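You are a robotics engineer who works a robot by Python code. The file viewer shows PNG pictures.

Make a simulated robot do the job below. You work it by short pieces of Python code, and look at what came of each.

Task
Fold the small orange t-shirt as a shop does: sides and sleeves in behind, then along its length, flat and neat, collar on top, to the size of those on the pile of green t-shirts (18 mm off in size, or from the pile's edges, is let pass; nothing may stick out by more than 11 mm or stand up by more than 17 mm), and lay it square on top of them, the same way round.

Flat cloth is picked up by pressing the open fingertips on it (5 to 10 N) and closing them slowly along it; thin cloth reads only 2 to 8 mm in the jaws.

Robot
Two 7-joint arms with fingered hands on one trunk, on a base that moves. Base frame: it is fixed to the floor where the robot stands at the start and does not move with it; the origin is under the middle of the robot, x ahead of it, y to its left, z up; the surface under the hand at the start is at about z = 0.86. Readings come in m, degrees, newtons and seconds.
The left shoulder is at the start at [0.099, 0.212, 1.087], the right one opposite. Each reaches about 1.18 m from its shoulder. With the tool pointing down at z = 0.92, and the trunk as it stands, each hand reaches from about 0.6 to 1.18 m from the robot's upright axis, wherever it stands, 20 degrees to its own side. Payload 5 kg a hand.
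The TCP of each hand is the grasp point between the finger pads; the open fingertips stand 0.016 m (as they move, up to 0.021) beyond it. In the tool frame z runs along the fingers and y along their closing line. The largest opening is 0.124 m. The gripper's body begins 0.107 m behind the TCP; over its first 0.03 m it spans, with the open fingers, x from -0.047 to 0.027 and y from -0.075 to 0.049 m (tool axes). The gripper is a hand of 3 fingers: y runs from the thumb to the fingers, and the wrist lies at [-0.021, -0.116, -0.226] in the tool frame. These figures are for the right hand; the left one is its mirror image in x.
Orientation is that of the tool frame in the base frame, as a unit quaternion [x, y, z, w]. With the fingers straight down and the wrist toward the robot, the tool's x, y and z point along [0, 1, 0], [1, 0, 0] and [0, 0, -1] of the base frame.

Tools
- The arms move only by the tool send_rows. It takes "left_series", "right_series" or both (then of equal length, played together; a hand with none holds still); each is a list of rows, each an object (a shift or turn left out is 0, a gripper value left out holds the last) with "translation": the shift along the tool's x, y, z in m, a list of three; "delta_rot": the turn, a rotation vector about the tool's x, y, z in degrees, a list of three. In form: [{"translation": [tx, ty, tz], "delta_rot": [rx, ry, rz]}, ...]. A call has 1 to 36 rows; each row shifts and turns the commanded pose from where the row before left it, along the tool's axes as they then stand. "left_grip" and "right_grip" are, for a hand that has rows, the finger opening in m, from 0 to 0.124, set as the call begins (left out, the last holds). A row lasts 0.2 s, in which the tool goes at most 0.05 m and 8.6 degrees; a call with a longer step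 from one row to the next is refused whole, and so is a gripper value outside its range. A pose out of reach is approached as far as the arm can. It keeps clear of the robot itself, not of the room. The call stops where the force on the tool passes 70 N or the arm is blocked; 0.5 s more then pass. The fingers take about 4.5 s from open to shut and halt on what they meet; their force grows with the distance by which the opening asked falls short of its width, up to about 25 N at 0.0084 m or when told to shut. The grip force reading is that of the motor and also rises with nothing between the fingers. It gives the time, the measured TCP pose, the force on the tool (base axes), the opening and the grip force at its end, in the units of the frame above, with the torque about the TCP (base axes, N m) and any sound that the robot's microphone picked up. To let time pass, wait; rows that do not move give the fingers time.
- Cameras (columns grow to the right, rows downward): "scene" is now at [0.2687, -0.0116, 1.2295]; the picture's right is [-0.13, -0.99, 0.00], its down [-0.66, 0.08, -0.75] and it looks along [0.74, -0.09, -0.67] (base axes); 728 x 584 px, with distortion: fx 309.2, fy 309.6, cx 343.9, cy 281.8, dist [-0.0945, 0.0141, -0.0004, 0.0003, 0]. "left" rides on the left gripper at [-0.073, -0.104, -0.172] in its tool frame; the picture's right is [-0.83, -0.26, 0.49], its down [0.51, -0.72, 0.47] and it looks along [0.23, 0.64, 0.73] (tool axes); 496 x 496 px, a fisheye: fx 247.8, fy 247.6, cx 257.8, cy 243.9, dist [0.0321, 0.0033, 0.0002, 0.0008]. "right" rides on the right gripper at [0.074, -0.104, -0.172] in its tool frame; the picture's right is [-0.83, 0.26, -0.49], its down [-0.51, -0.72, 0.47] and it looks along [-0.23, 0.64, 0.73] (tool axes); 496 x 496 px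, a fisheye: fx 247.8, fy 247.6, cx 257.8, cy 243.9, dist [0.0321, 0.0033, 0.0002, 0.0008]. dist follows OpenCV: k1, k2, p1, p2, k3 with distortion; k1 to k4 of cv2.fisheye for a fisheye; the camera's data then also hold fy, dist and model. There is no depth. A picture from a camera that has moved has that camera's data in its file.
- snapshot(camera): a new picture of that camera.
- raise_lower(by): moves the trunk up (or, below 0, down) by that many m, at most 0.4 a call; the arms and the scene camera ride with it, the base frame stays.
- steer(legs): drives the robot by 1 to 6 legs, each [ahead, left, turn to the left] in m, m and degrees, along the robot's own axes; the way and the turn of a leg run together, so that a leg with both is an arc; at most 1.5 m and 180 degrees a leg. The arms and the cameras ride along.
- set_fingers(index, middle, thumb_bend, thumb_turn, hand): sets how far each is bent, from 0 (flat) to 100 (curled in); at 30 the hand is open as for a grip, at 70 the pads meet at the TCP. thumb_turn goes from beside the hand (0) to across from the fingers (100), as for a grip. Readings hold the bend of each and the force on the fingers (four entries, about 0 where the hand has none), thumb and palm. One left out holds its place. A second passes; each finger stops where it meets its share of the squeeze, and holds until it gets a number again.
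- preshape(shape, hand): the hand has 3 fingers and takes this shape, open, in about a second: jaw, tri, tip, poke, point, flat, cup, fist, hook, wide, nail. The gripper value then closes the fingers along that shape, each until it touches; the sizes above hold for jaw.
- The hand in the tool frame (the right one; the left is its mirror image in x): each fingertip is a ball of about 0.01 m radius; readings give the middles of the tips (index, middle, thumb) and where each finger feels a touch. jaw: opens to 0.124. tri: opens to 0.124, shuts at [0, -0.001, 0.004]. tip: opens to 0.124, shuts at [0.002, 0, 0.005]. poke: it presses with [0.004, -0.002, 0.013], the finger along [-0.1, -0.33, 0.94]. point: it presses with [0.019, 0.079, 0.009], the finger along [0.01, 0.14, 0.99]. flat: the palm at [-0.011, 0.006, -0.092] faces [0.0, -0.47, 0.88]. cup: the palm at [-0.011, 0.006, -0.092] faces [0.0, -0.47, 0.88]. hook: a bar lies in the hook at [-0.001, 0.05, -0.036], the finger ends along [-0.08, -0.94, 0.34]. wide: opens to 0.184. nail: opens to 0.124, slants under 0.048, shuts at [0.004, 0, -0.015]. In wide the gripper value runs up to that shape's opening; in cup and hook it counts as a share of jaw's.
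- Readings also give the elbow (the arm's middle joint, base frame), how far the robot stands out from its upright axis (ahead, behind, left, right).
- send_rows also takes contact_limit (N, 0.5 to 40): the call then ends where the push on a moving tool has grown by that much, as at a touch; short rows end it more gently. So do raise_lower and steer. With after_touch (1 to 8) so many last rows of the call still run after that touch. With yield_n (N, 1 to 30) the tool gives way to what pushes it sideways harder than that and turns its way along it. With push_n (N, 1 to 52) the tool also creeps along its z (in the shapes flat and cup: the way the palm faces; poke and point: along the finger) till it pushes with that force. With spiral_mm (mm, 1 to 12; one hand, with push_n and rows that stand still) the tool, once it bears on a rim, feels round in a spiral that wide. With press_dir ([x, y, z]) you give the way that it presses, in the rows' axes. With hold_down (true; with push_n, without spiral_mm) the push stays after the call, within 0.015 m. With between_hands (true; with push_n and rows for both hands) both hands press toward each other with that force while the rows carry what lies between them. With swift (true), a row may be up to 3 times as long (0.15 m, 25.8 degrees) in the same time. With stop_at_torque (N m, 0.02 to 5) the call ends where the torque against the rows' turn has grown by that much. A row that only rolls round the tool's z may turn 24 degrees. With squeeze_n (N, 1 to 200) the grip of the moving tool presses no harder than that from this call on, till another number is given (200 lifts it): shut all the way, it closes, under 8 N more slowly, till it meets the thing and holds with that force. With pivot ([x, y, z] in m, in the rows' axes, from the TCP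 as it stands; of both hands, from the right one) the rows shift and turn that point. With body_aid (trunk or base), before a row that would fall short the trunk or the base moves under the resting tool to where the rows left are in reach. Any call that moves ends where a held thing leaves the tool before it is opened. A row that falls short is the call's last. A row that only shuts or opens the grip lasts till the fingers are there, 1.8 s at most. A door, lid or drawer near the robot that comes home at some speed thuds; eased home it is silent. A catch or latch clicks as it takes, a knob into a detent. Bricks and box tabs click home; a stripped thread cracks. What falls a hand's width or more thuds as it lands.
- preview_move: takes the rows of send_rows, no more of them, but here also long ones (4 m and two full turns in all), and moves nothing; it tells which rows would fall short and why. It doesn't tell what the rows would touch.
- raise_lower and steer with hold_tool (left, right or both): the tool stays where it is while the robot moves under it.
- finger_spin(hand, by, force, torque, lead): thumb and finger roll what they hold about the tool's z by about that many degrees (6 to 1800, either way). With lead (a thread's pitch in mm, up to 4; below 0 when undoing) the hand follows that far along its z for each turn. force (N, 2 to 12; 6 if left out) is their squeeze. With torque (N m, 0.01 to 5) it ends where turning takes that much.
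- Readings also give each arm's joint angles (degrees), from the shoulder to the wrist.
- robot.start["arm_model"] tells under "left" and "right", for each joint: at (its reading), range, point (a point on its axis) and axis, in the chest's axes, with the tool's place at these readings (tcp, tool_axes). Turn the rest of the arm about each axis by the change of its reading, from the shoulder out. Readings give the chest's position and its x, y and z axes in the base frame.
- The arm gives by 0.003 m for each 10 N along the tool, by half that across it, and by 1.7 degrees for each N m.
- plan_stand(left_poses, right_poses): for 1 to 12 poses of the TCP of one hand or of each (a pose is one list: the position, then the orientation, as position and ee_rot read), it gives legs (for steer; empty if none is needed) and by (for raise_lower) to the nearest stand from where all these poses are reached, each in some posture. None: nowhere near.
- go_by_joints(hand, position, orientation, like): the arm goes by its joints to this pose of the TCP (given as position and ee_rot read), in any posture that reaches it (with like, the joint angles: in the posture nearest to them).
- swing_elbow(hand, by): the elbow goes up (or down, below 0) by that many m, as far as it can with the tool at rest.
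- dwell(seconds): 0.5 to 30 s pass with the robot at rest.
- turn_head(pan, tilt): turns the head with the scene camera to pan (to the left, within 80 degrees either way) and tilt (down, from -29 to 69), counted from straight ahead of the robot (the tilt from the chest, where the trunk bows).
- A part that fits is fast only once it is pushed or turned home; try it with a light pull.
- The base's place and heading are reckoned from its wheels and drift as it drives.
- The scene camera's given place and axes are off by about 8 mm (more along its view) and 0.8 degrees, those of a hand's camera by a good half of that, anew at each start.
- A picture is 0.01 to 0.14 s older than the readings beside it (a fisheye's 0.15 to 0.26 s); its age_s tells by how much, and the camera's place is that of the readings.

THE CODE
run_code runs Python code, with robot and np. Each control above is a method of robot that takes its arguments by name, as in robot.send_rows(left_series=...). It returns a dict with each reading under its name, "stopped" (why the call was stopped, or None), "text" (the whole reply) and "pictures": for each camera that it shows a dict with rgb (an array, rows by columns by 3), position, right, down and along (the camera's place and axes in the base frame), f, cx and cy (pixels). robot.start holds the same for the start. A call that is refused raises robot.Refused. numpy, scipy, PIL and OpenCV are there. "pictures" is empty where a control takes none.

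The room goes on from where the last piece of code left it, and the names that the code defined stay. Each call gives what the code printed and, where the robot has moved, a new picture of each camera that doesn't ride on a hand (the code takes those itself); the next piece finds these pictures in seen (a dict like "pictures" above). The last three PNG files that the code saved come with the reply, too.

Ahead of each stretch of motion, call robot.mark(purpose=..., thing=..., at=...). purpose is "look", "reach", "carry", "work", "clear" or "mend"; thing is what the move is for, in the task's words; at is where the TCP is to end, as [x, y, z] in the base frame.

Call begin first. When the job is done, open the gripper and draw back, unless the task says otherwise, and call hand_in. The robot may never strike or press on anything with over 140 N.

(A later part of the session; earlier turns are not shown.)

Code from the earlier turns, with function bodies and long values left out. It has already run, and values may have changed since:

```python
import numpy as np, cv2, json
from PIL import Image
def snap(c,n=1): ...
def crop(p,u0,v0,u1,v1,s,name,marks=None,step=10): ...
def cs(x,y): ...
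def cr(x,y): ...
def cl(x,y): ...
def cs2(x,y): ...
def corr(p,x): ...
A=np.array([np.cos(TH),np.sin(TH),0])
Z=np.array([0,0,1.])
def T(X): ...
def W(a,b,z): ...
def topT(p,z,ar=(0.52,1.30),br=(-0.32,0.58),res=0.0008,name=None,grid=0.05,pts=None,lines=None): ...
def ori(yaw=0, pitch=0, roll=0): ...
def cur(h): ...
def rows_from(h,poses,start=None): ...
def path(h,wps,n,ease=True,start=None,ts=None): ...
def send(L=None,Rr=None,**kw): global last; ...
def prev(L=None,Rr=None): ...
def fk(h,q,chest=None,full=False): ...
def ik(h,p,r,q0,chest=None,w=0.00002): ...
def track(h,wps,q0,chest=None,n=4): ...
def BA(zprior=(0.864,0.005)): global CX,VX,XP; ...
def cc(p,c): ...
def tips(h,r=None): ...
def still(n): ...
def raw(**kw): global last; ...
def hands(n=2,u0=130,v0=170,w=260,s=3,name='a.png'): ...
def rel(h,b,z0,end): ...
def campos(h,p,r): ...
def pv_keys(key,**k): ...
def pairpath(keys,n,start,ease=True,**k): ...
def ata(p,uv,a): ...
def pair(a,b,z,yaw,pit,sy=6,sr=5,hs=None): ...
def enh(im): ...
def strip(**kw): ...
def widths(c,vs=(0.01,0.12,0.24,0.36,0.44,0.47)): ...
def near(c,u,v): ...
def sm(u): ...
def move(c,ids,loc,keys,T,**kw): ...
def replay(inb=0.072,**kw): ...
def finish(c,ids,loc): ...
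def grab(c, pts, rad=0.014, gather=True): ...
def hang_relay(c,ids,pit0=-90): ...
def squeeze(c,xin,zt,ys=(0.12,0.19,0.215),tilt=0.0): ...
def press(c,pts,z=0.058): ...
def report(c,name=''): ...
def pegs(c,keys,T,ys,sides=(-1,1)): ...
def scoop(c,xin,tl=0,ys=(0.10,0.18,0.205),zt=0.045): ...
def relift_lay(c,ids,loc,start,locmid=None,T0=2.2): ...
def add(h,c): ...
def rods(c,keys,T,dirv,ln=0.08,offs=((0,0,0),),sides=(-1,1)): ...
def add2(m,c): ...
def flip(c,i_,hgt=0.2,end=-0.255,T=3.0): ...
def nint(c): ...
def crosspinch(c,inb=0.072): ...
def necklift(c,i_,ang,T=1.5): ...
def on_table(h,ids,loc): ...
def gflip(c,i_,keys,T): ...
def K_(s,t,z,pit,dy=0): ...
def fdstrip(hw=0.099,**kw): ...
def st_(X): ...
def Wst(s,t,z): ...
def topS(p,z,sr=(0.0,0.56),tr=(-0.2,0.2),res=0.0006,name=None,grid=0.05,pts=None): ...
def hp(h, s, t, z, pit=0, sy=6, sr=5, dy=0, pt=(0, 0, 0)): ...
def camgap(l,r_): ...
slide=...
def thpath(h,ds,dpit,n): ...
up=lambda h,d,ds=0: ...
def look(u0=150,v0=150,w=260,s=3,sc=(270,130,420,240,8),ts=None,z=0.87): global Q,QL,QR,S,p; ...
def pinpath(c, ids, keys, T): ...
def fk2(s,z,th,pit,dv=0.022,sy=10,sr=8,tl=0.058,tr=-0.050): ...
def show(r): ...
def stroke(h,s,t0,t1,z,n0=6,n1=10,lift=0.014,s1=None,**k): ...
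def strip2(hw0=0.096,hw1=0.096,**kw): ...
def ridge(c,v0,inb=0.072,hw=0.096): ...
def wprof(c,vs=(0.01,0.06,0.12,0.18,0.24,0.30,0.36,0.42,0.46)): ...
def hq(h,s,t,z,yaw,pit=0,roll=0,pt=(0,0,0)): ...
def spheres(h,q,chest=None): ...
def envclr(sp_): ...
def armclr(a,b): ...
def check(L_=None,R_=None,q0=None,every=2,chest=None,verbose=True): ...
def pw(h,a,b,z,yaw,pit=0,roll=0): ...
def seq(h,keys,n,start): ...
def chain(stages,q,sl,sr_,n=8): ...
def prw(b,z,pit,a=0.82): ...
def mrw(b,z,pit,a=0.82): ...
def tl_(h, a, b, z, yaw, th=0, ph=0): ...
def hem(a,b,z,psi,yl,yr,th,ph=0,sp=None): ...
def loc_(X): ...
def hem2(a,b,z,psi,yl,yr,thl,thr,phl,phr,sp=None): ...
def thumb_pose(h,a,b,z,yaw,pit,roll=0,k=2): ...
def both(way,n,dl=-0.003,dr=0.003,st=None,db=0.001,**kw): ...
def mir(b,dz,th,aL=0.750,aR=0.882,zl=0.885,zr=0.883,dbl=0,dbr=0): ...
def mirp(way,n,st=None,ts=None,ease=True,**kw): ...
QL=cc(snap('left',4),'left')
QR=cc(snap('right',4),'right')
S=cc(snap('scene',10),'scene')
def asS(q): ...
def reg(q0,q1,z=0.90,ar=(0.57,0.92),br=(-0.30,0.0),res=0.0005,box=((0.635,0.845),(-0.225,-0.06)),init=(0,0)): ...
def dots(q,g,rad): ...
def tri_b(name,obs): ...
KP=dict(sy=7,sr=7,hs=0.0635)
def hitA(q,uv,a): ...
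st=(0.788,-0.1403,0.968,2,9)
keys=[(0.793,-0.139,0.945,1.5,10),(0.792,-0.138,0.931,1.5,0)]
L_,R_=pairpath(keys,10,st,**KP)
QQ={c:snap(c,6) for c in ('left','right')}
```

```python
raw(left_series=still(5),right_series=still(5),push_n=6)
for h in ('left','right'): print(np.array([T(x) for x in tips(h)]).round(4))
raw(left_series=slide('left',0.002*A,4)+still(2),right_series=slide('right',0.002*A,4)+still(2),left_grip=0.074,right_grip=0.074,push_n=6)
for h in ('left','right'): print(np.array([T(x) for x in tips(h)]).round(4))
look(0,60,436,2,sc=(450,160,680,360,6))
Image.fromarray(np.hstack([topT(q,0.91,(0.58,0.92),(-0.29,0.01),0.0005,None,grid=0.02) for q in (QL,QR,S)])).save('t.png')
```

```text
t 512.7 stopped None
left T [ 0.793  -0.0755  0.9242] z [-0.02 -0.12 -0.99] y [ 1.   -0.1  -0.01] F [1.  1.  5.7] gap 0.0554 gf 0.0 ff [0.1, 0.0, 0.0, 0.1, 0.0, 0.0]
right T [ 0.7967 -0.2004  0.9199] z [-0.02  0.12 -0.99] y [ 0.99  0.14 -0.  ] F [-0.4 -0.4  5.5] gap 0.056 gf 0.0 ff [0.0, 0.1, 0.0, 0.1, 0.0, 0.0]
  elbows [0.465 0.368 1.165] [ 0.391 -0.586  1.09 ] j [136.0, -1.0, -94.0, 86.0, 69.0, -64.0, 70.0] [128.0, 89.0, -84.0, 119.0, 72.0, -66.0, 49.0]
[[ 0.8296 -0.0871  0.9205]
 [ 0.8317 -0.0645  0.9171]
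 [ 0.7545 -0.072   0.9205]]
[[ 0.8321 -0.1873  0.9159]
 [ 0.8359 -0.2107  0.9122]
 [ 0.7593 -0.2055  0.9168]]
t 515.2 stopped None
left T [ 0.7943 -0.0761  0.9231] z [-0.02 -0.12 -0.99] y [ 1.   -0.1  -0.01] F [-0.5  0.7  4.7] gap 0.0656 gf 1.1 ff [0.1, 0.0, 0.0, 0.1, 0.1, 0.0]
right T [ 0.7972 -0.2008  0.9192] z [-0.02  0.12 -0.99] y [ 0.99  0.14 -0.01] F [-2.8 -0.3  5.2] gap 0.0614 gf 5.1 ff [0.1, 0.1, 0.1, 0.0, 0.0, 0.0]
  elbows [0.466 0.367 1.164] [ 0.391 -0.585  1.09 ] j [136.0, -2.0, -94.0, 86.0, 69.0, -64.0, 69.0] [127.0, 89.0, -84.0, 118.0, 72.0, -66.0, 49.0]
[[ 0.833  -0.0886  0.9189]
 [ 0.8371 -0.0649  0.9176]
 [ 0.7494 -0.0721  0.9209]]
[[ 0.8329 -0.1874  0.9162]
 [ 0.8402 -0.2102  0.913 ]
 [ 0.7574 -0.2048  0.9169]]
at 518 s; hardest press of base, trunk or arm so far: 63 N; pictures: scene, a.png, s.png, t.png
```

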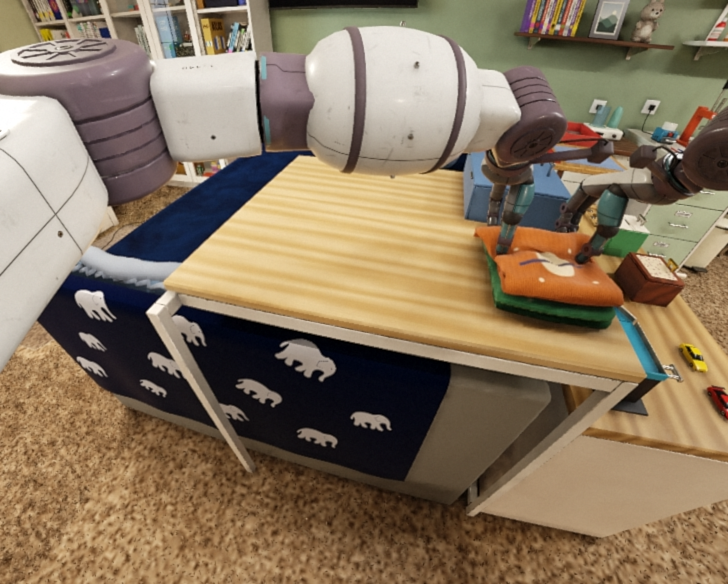

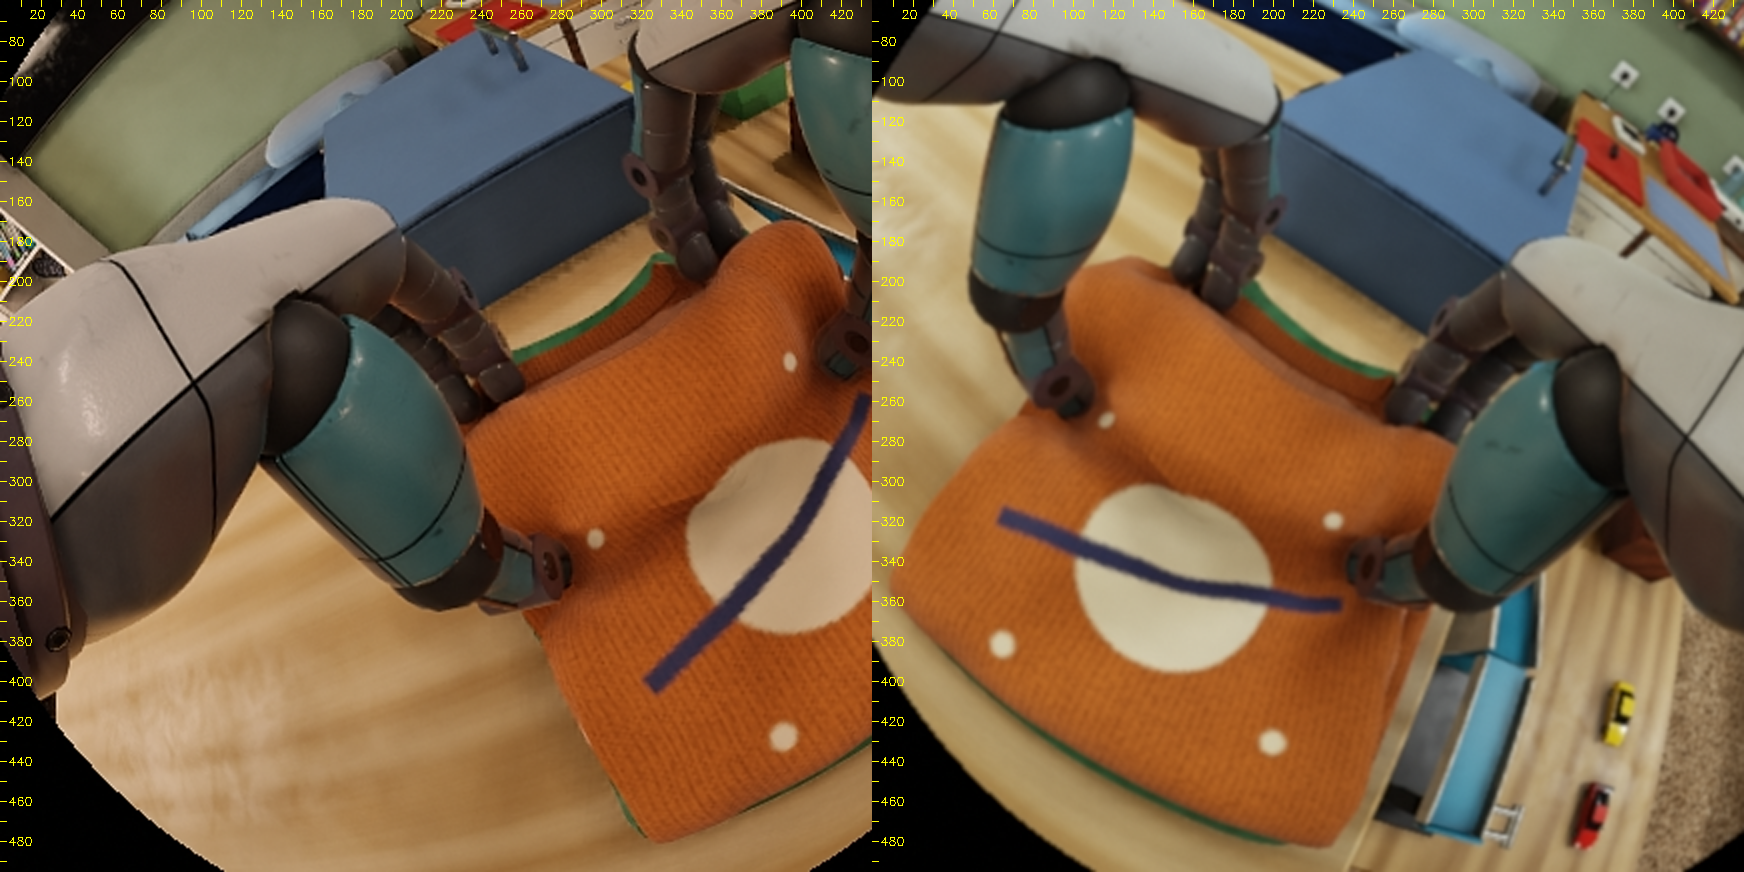

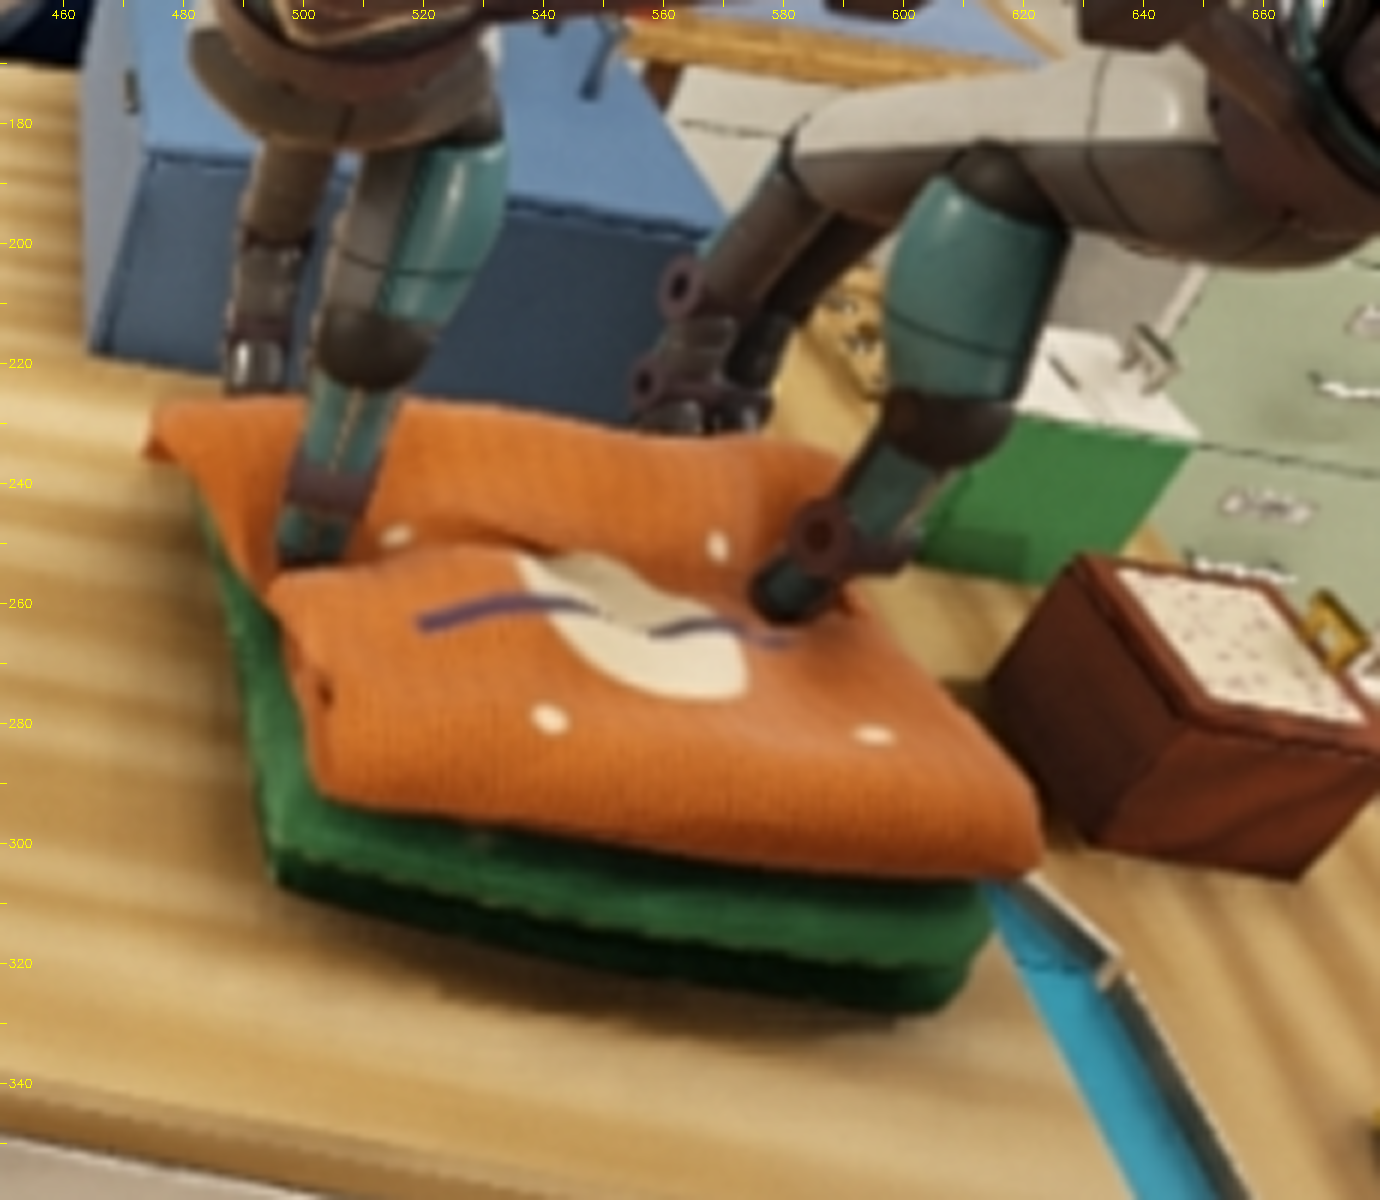

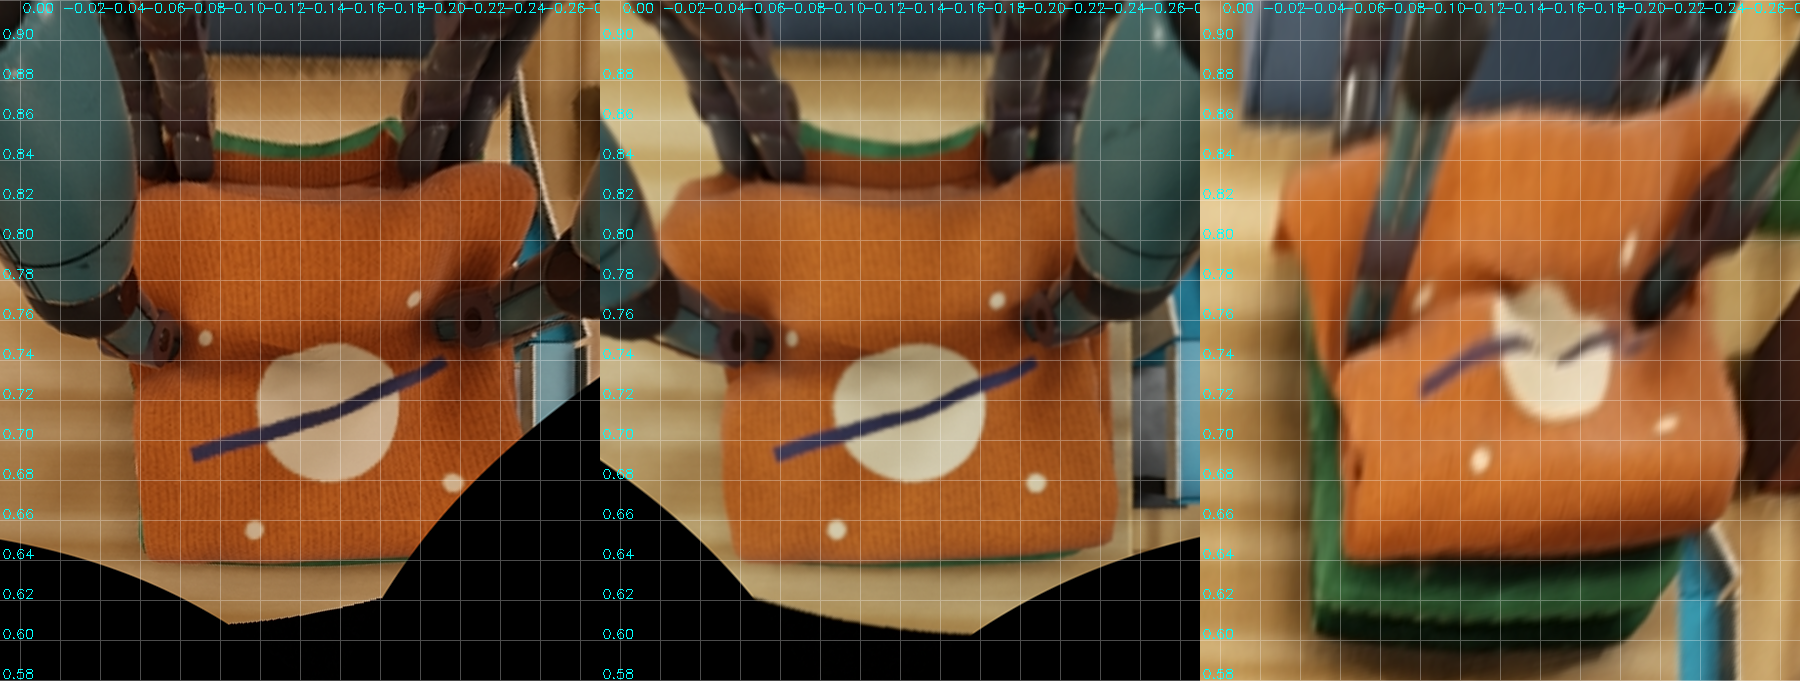

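```python
raw(left_series=slide('left',0.010*A,6,pre=2)+still(2),right_series=slide('right',0.011*A,6,pre=2)+still(2),left_grip=0.086,right_grip=0.086,push_n=2.5)
for h in ('left','right'): print(np.array([T(x) for x in tips(h)]).round(4))
look(0,60,436,2,sc=(450,160,680,360,6))
Image.fromarray(np.hstack([topT(q,0.91,(0.58,0.92),(-0.29,0.01),0.0005,None,grid=0.02) for q in (QL,QR,S)])).save('t.png')
```

```text
t 524.9 stopped None
left T [ 0.805  -0.0757  0.9235] z [-0.02 -0.12 -0.99] y [ 1.   -0.1  -0.01] F [-1.6  1.   2.3] gap 0.0717 gf 0.0 ff [0.0, 0.1, 0.0, 0.0, 0.0, 0.0]
right T [ 0.8096 -0.2003  0.9195] z [-0.02  0.12 -0.99] y [ 0.99  0.14 -0.  ] F [-0.5  1.2  1.8] gap 0.0858 gf 0.1 ff [0.0, 0.0, 0.0, 0.0, 0.1, 0.0]
  elbows [0.468 0.363 1.161] [ 0.398 -0.581  1.09 ] j [136.0, -2.0, -94.0, 84.0, 70.0, -64.0, 68.0] [127.0, 88.0, -84.0, 117.0, 72.0, -66.0, 49.0]
[[ 0.8474 -0.0886  0.9193]
 [ 0.8483 -0.0659  0.9171]
 [ 0.7558 -0.0718  0.921 ]]
[[ 0.8598 -0.1845  0.9155]
 [ 0.8641 -0.2083  0.9121]
 [ 0.7552 -0.2077  0.9173]]
at 525 s; hardest press of base, trunk or arm so far: 63 N; pictures: scene, a.png, s.png, t.png
```

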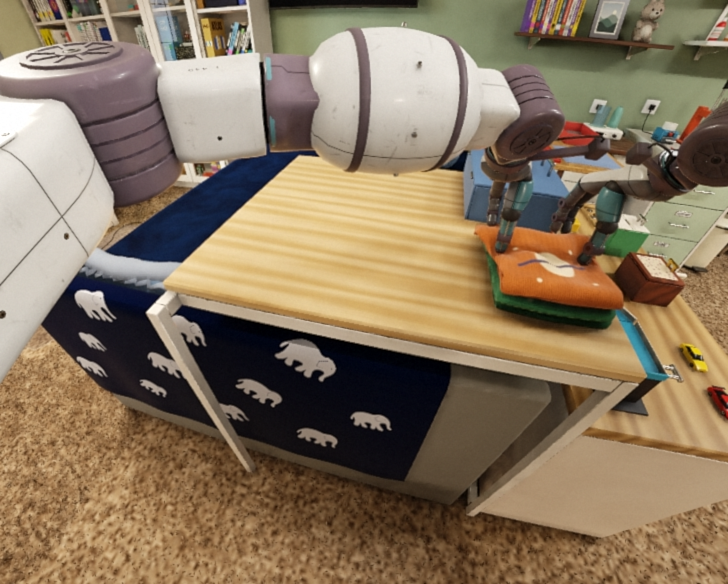

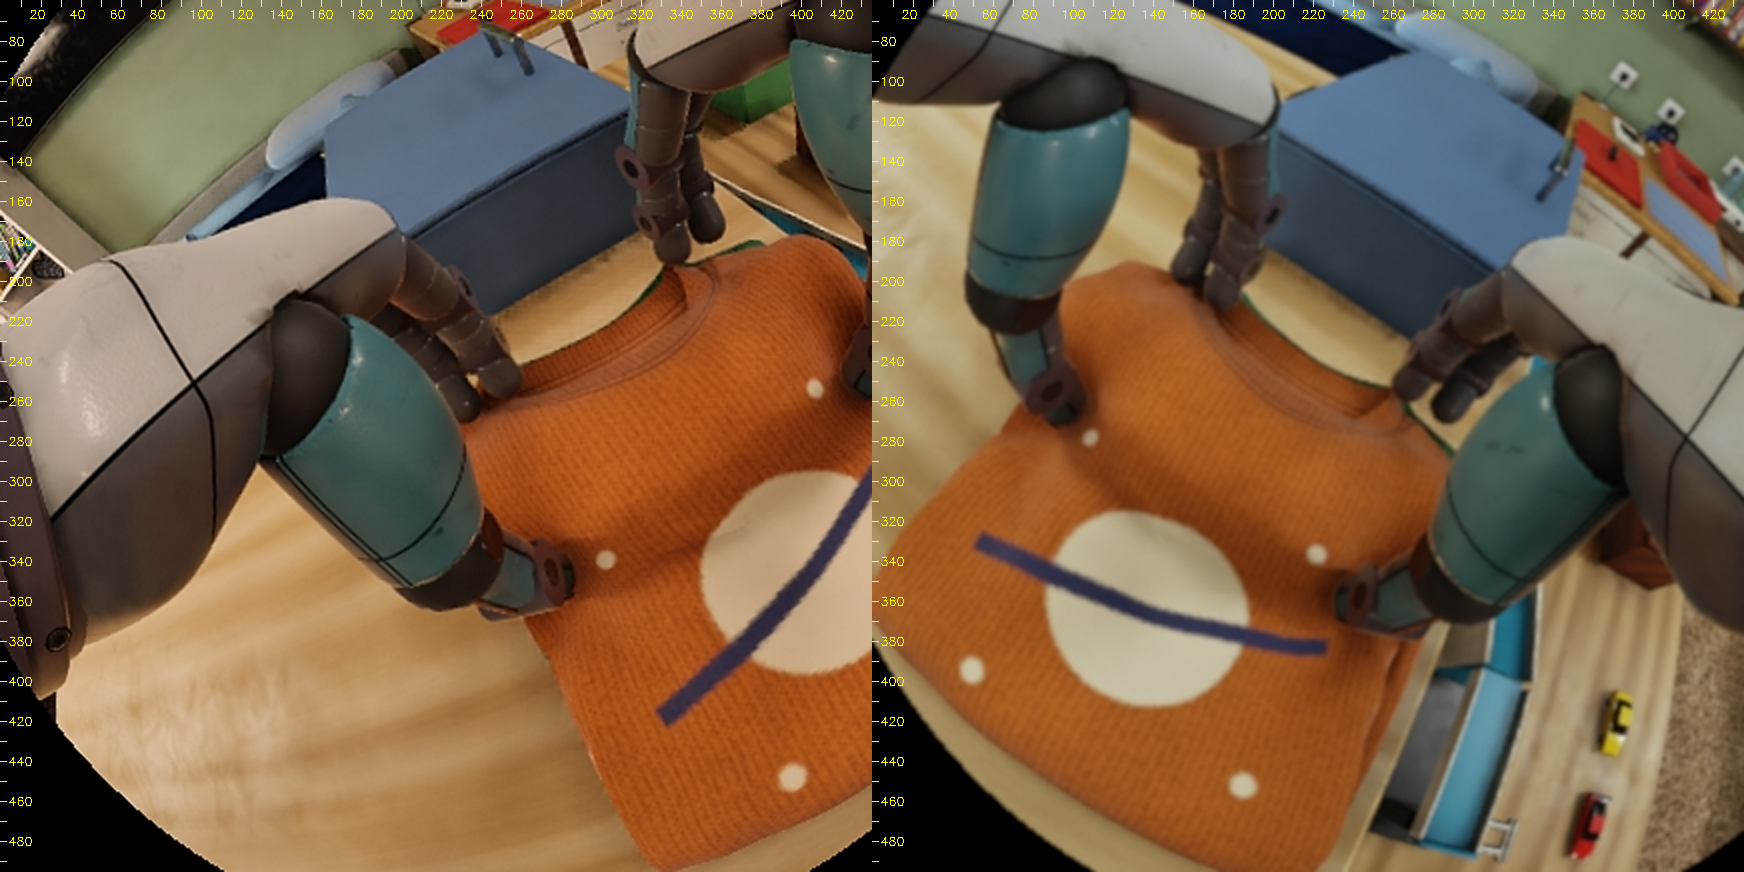

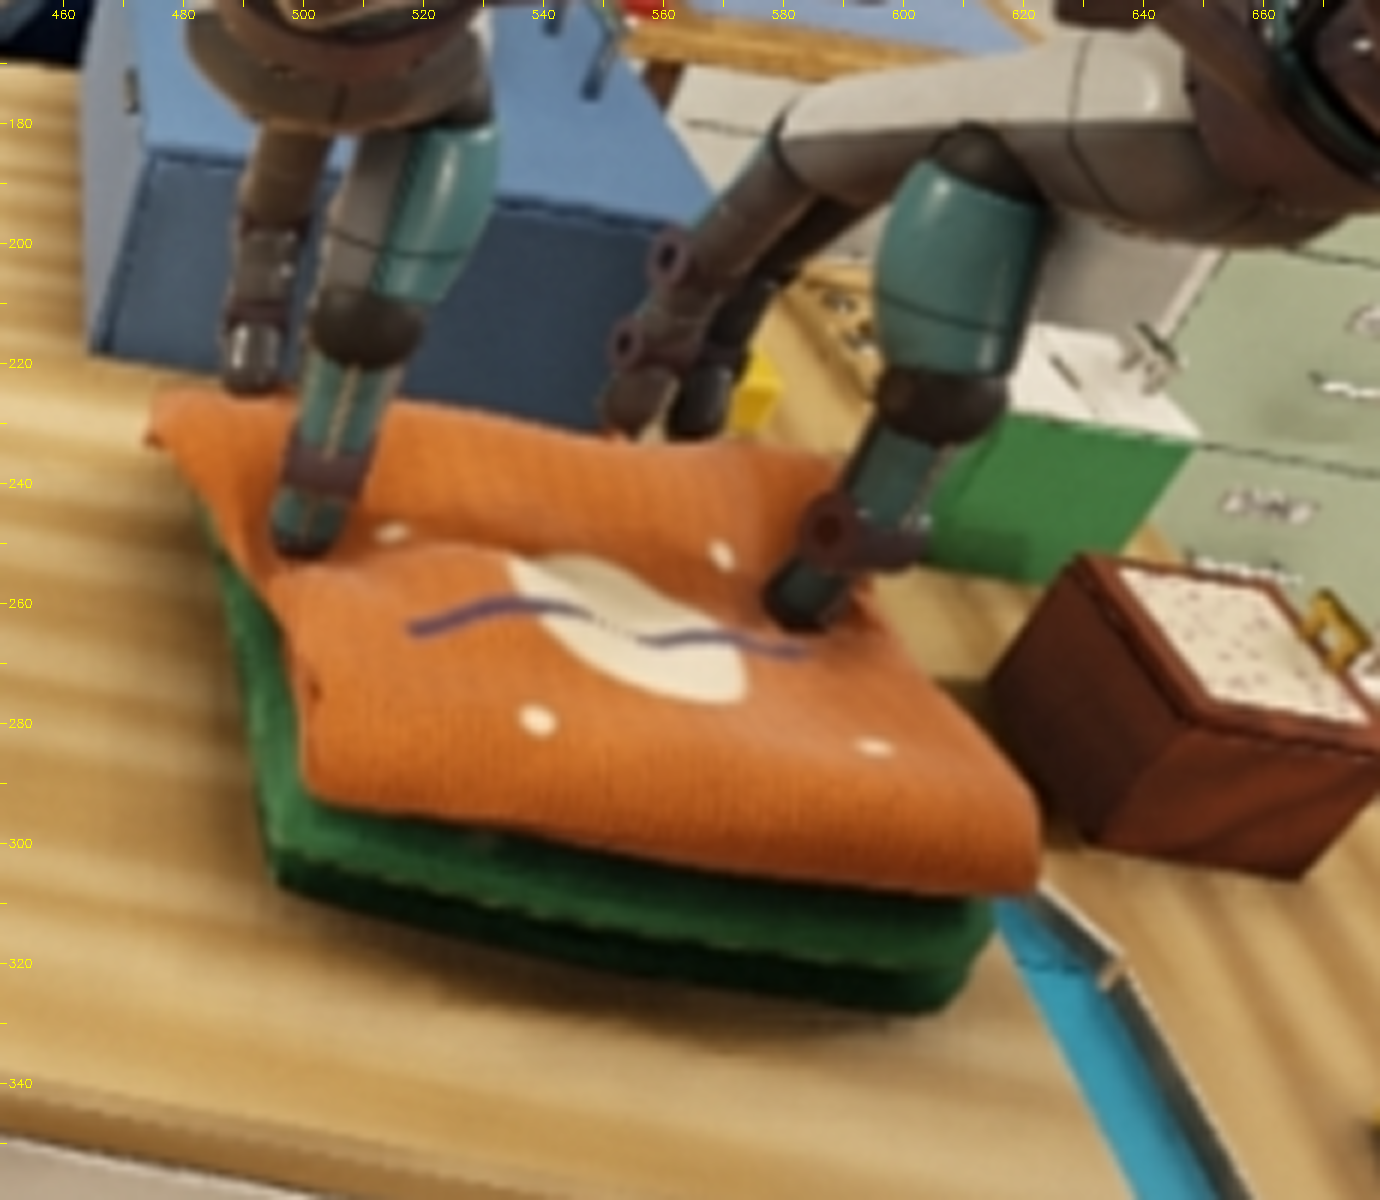

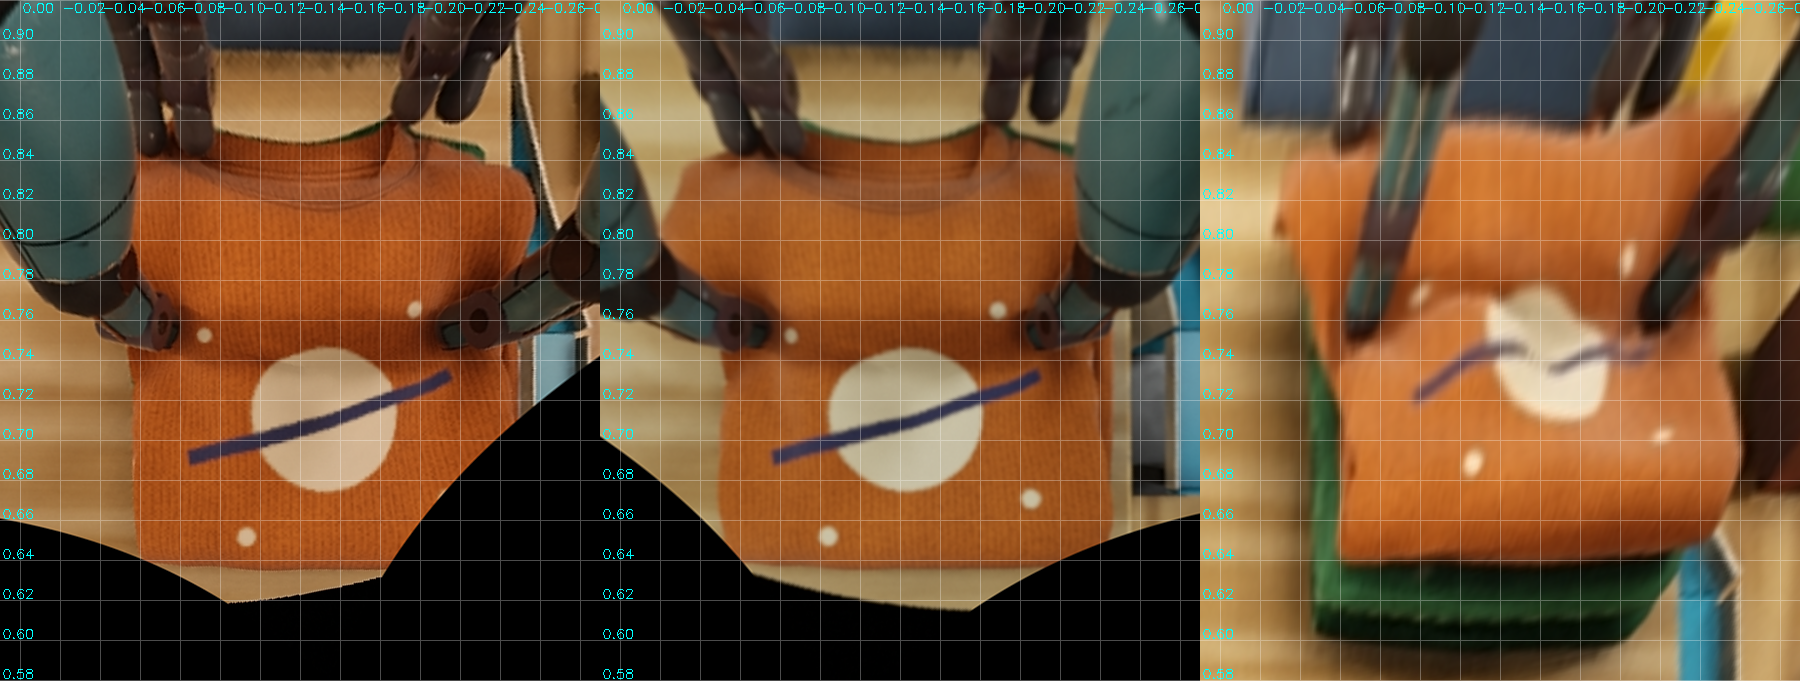

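```python
robot.mark(purpose='clear',thing='orange t-shirt',at=[float(v) for v in W(0.80,-0.07,0.975)])
gl,gr=pair(0.803,-0.138,0.975,1.5,0,sy=7,sr=7,hs=0.068)
pl,rl=cur('left'); pr,rr=cur('right')
L_=path('left',[(pl+Z*0.025,rl),gl],8); R_=path('right',[(pr+Z*0.025,rr),gr],8)
send(L_,R_)
look(0,60,436,2,sc=(450,180,680,360,6))
Image.fromarray(np.hstack([topT(q,0.915,(0.58,0.92),(-0.29,0.01),0.0005,None,grid=0.02) for q in (QL,QR,S)])).save('t.png')
```

```text
t 527.0 stopped None
left T [ 0.802  -0.0703  0.9757] z [-0.01 -0.12 -0.99] y [ 1.   -0.1   0.01] F [ 0.6  0.2 -0.2] gap 0.0861 gf 0.0 ff [0.0, 0.0, 0.1, 0.0, 0.0, 0.0]
right T [ 0.805  -0.207   0.9711] z [-0.02  0.12 -0.99] y [0.99 0.15 0.  ] F [ 0.3  0.6 -0.4] gap 0.0883 gf 0.0 ff [0.0, 0.1, 0.0, 0.0, 0.0, 0.0]
  elbows [0.461 0.368 1.188] [ 0.397 -0.582  1.095] j [139.0, -1.0, -91.0, 84.0, 72.0, -66.0, 66.0] [129.0, 88.0, -80.0, 116.0, 76.0, -70.0, 46.0]
at 527 s; hardest press of base, trunk or arm so far: 63 N; pictures: scene, a.png, s.png, t.png
```

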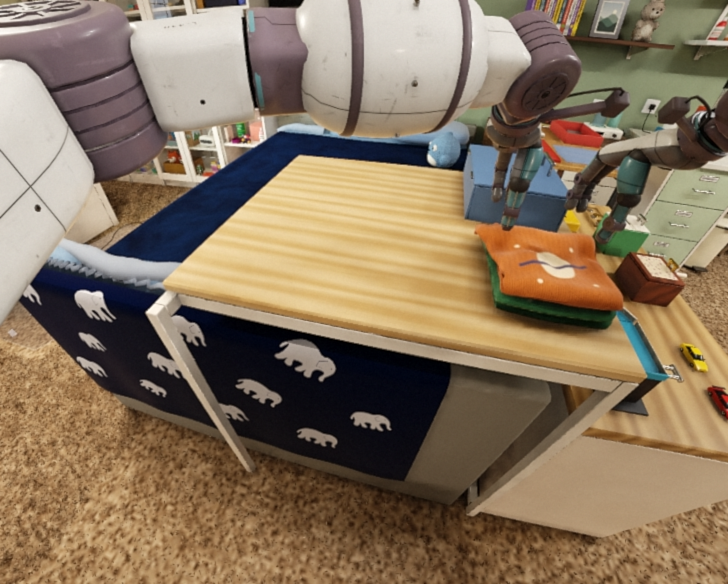

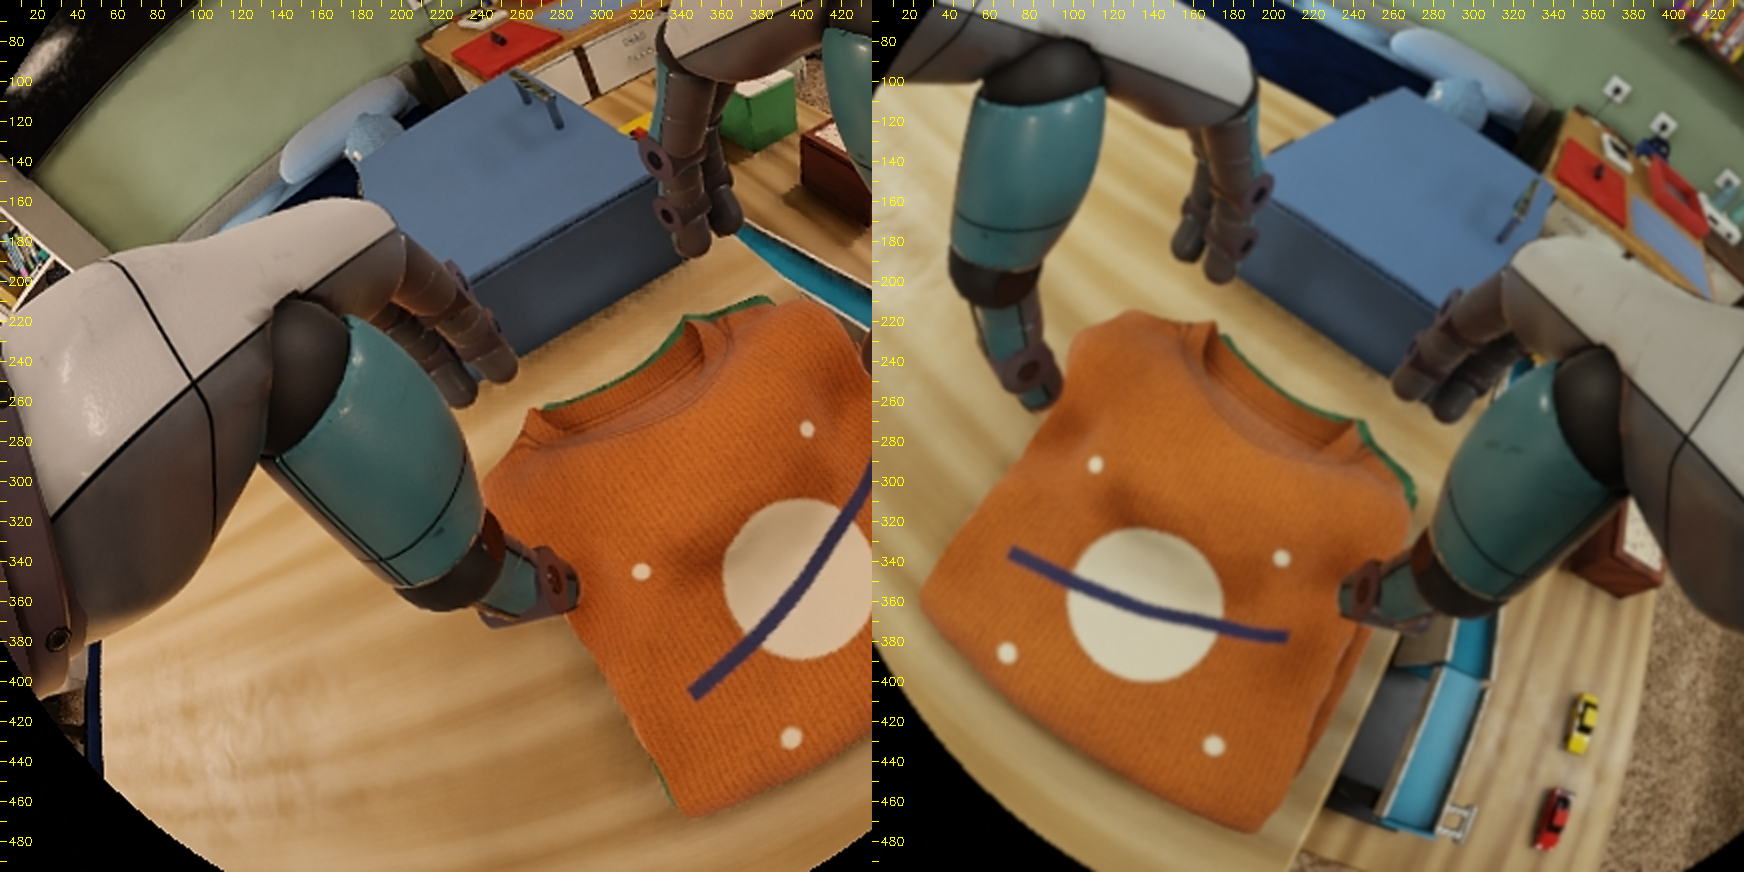

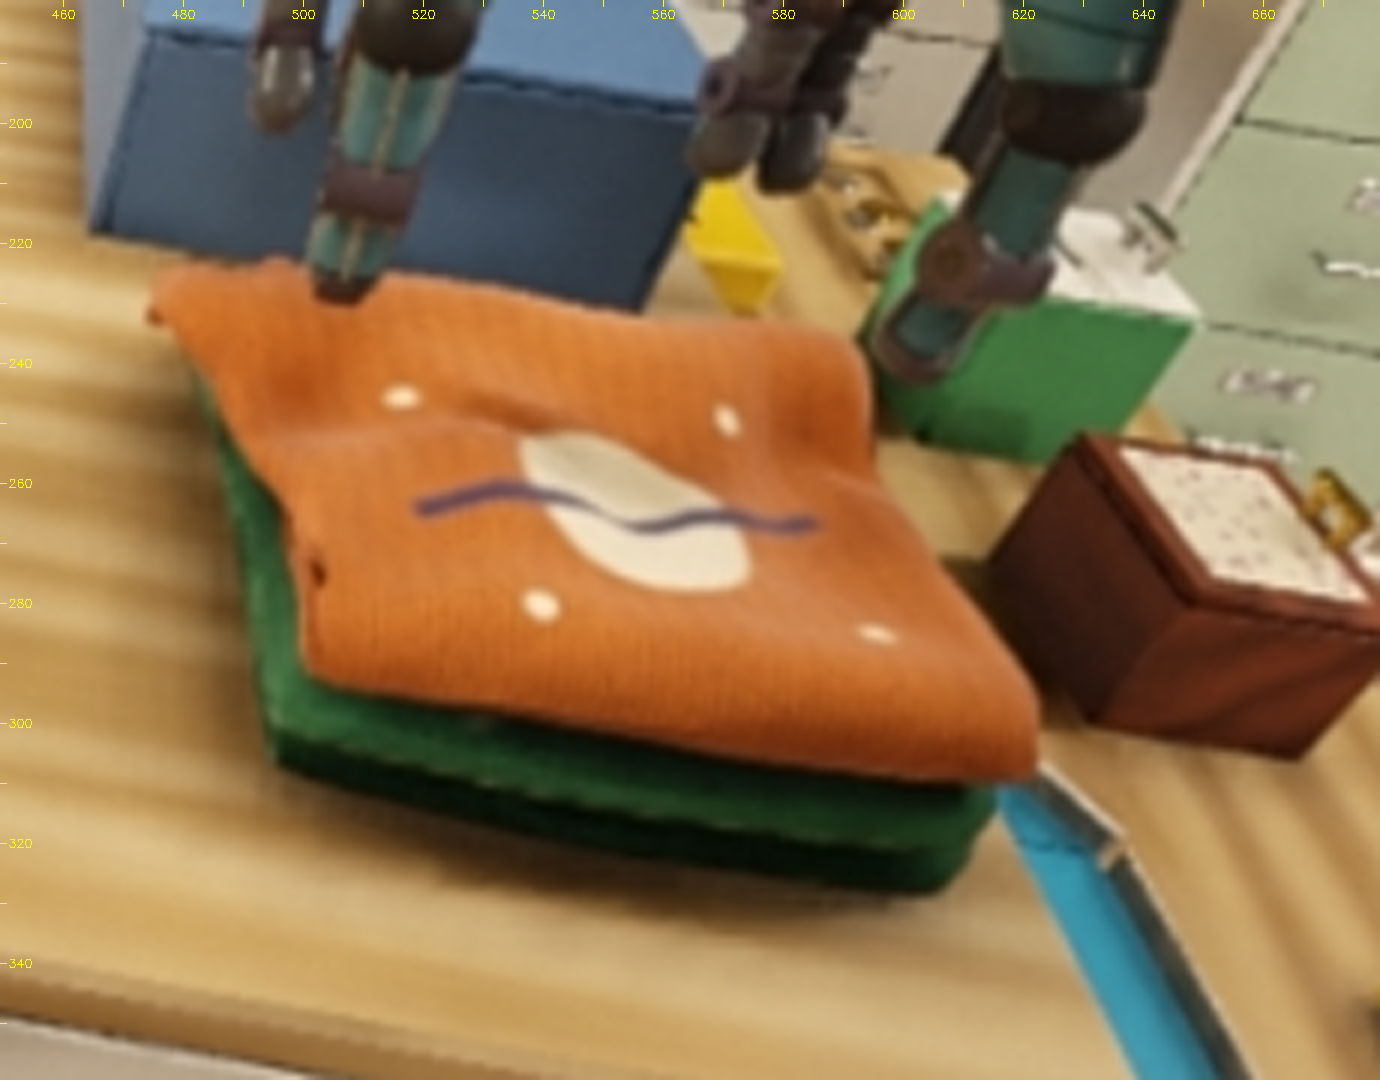

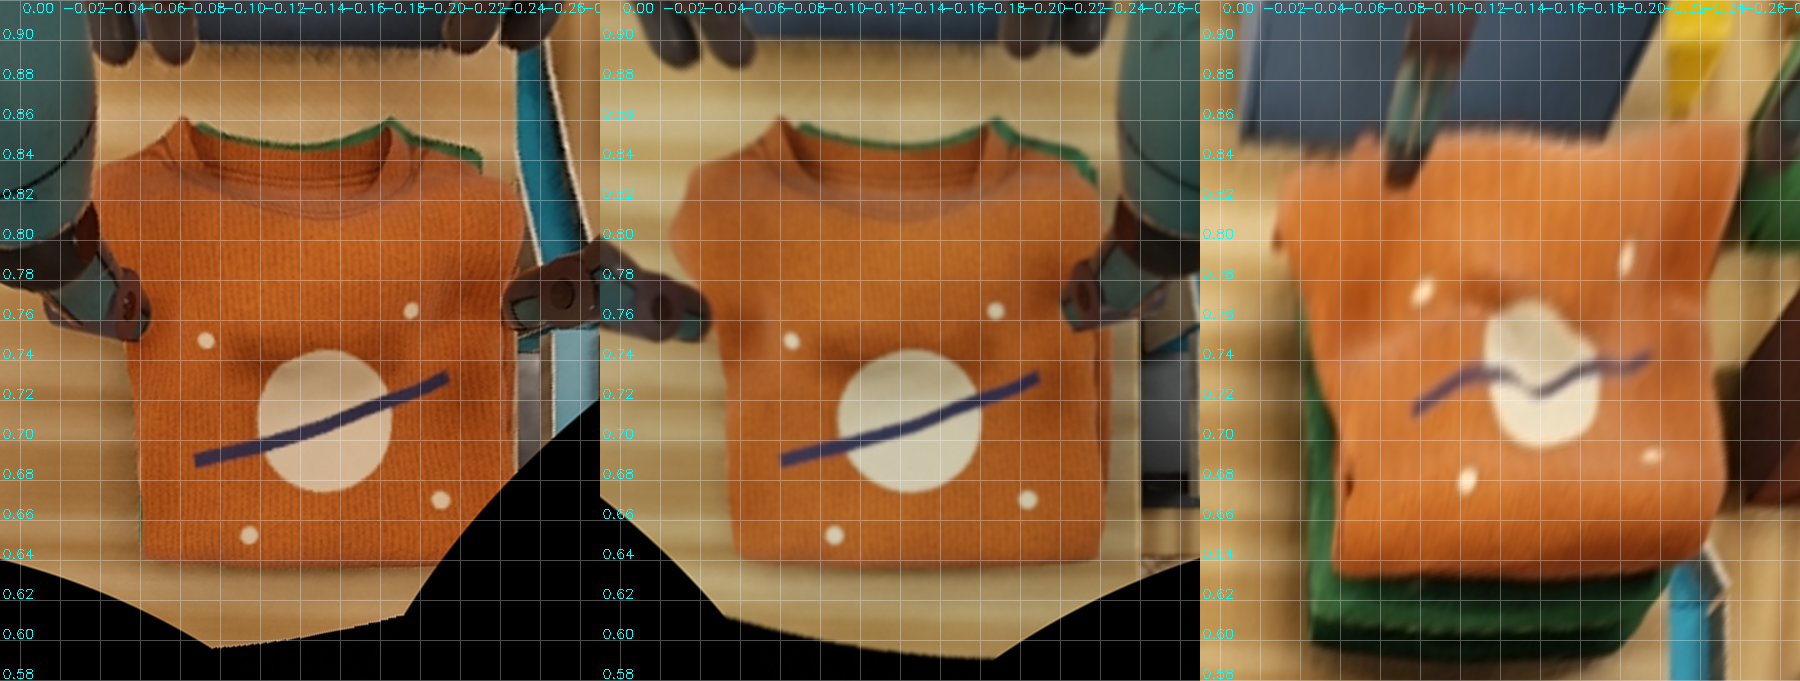

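```python
PK=dict(S=S,QL=QL,QR=QR)
QQ={c:snap(c,6) for c in ('left','right')}; QL=cc(QQ['left'],'left'); QR=cc(QQ['right'],'right')
Image.fromarray(np.hstack([crop(QQ['left'],230,190,496,490,3,None),crop(QQ['right'],10,190,296,490,3,None)])).save('a.png')
tri_b('dotN',[(S,(516.3,245.7),3),(QL,(321,345.5),6),(QR,(111.5,291.5),6)])
tri_b('dotF',[(S,(570.5,249.5),4),(QL,(404,274),6),(QR,(205,338.5),6)])
tri_b('dotN2',[(S,(539.7,280.5),4),(QL,(395.5,428.5),9),(QR,(67.5,385.5),9)])
tri_b('dotF2',[(S,(595.5,285),5),(QR,(171,432),9)])
for uv in [(480,224.5),(500,223),(520,225.5),(540,229),(560,232.5),(575,233.5),(588,235)]:
    print(uv,[hitA(S,uv,a).round(3).tolist() for a in (0.79,0.80,0.81,0.82)])
print(T(QL['position']),T(QR['position']),T(S['position']))
```

```text
dotN [ 0.746  -0.0923  0.9316] [[0.5, 0.1], [-1.9, 0.9], [0.9, 0.5]]
dotF [ 0.7593 -0.187   0.9333] [[0.5, -0.1], [-1.4, 0.9], [0.6, 0.4]]
dotN2 [ 0.6558 -0.1125  0.9326] [[0.6, 0.0], [-1.9, 1.1], [0.9, 0.5]]
dotF2 [ 0.6718 -0.2016  0.9294] [[0.1, 0.0], [-0.1, -0.1]]
(480, 224.5) [[0.79, -0.03, 0.938], [0.8, -0.033, 0.933], [0.81, -0.035, 0.928], [0.82, -0.037, 0.922]]
(500, 223) [[0.79, -0.064, 0.947], [0.8, -0.066, 0.942], [0.81, -0.069, 0.937], [0.82, -0.072, 0.932]]
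(520, 225.5) [[0.79, -0.099, 0.948], [0.8, -0.102, 0.943], [0.81, -0.106, 0.938], [0.82, -0.109, 0.933]]
(540, 229) [[0.79, -0.135, 0.947], [0.8, -0.139, 0.942], [0.81, -0.143, 0.937], [0.82, -0.147, 0.932]]
(560, 232.5) [[0.79, -0.17, 0.946], [0.8, -0.175, 0.941], [0.81, -0.18, 0.936], [0.82, -0.184, 0.931]]
(575, 233.5) [[0.79, -0.195, 0.949], [0.8, -0.201, 0.944], [0.81, -0.206, 0.939], [0.82, -0.211, 0.934]]
(588, 235) [[0.79, -0.218, 0.95], [0.8, -0.223, 0.945], [0.81, -0.229, 0.94], [0.82, -0.235, 0.935]]
[ 0.69522229 -0.10991593  1.14355588] [ 0.69443756 -0.16994121  1.15698133] [0.25225743 0.08690729 1.22483154]
at 527 s; hardest press of base, trunk or arm so far: 63 N; pictures: a.png
```

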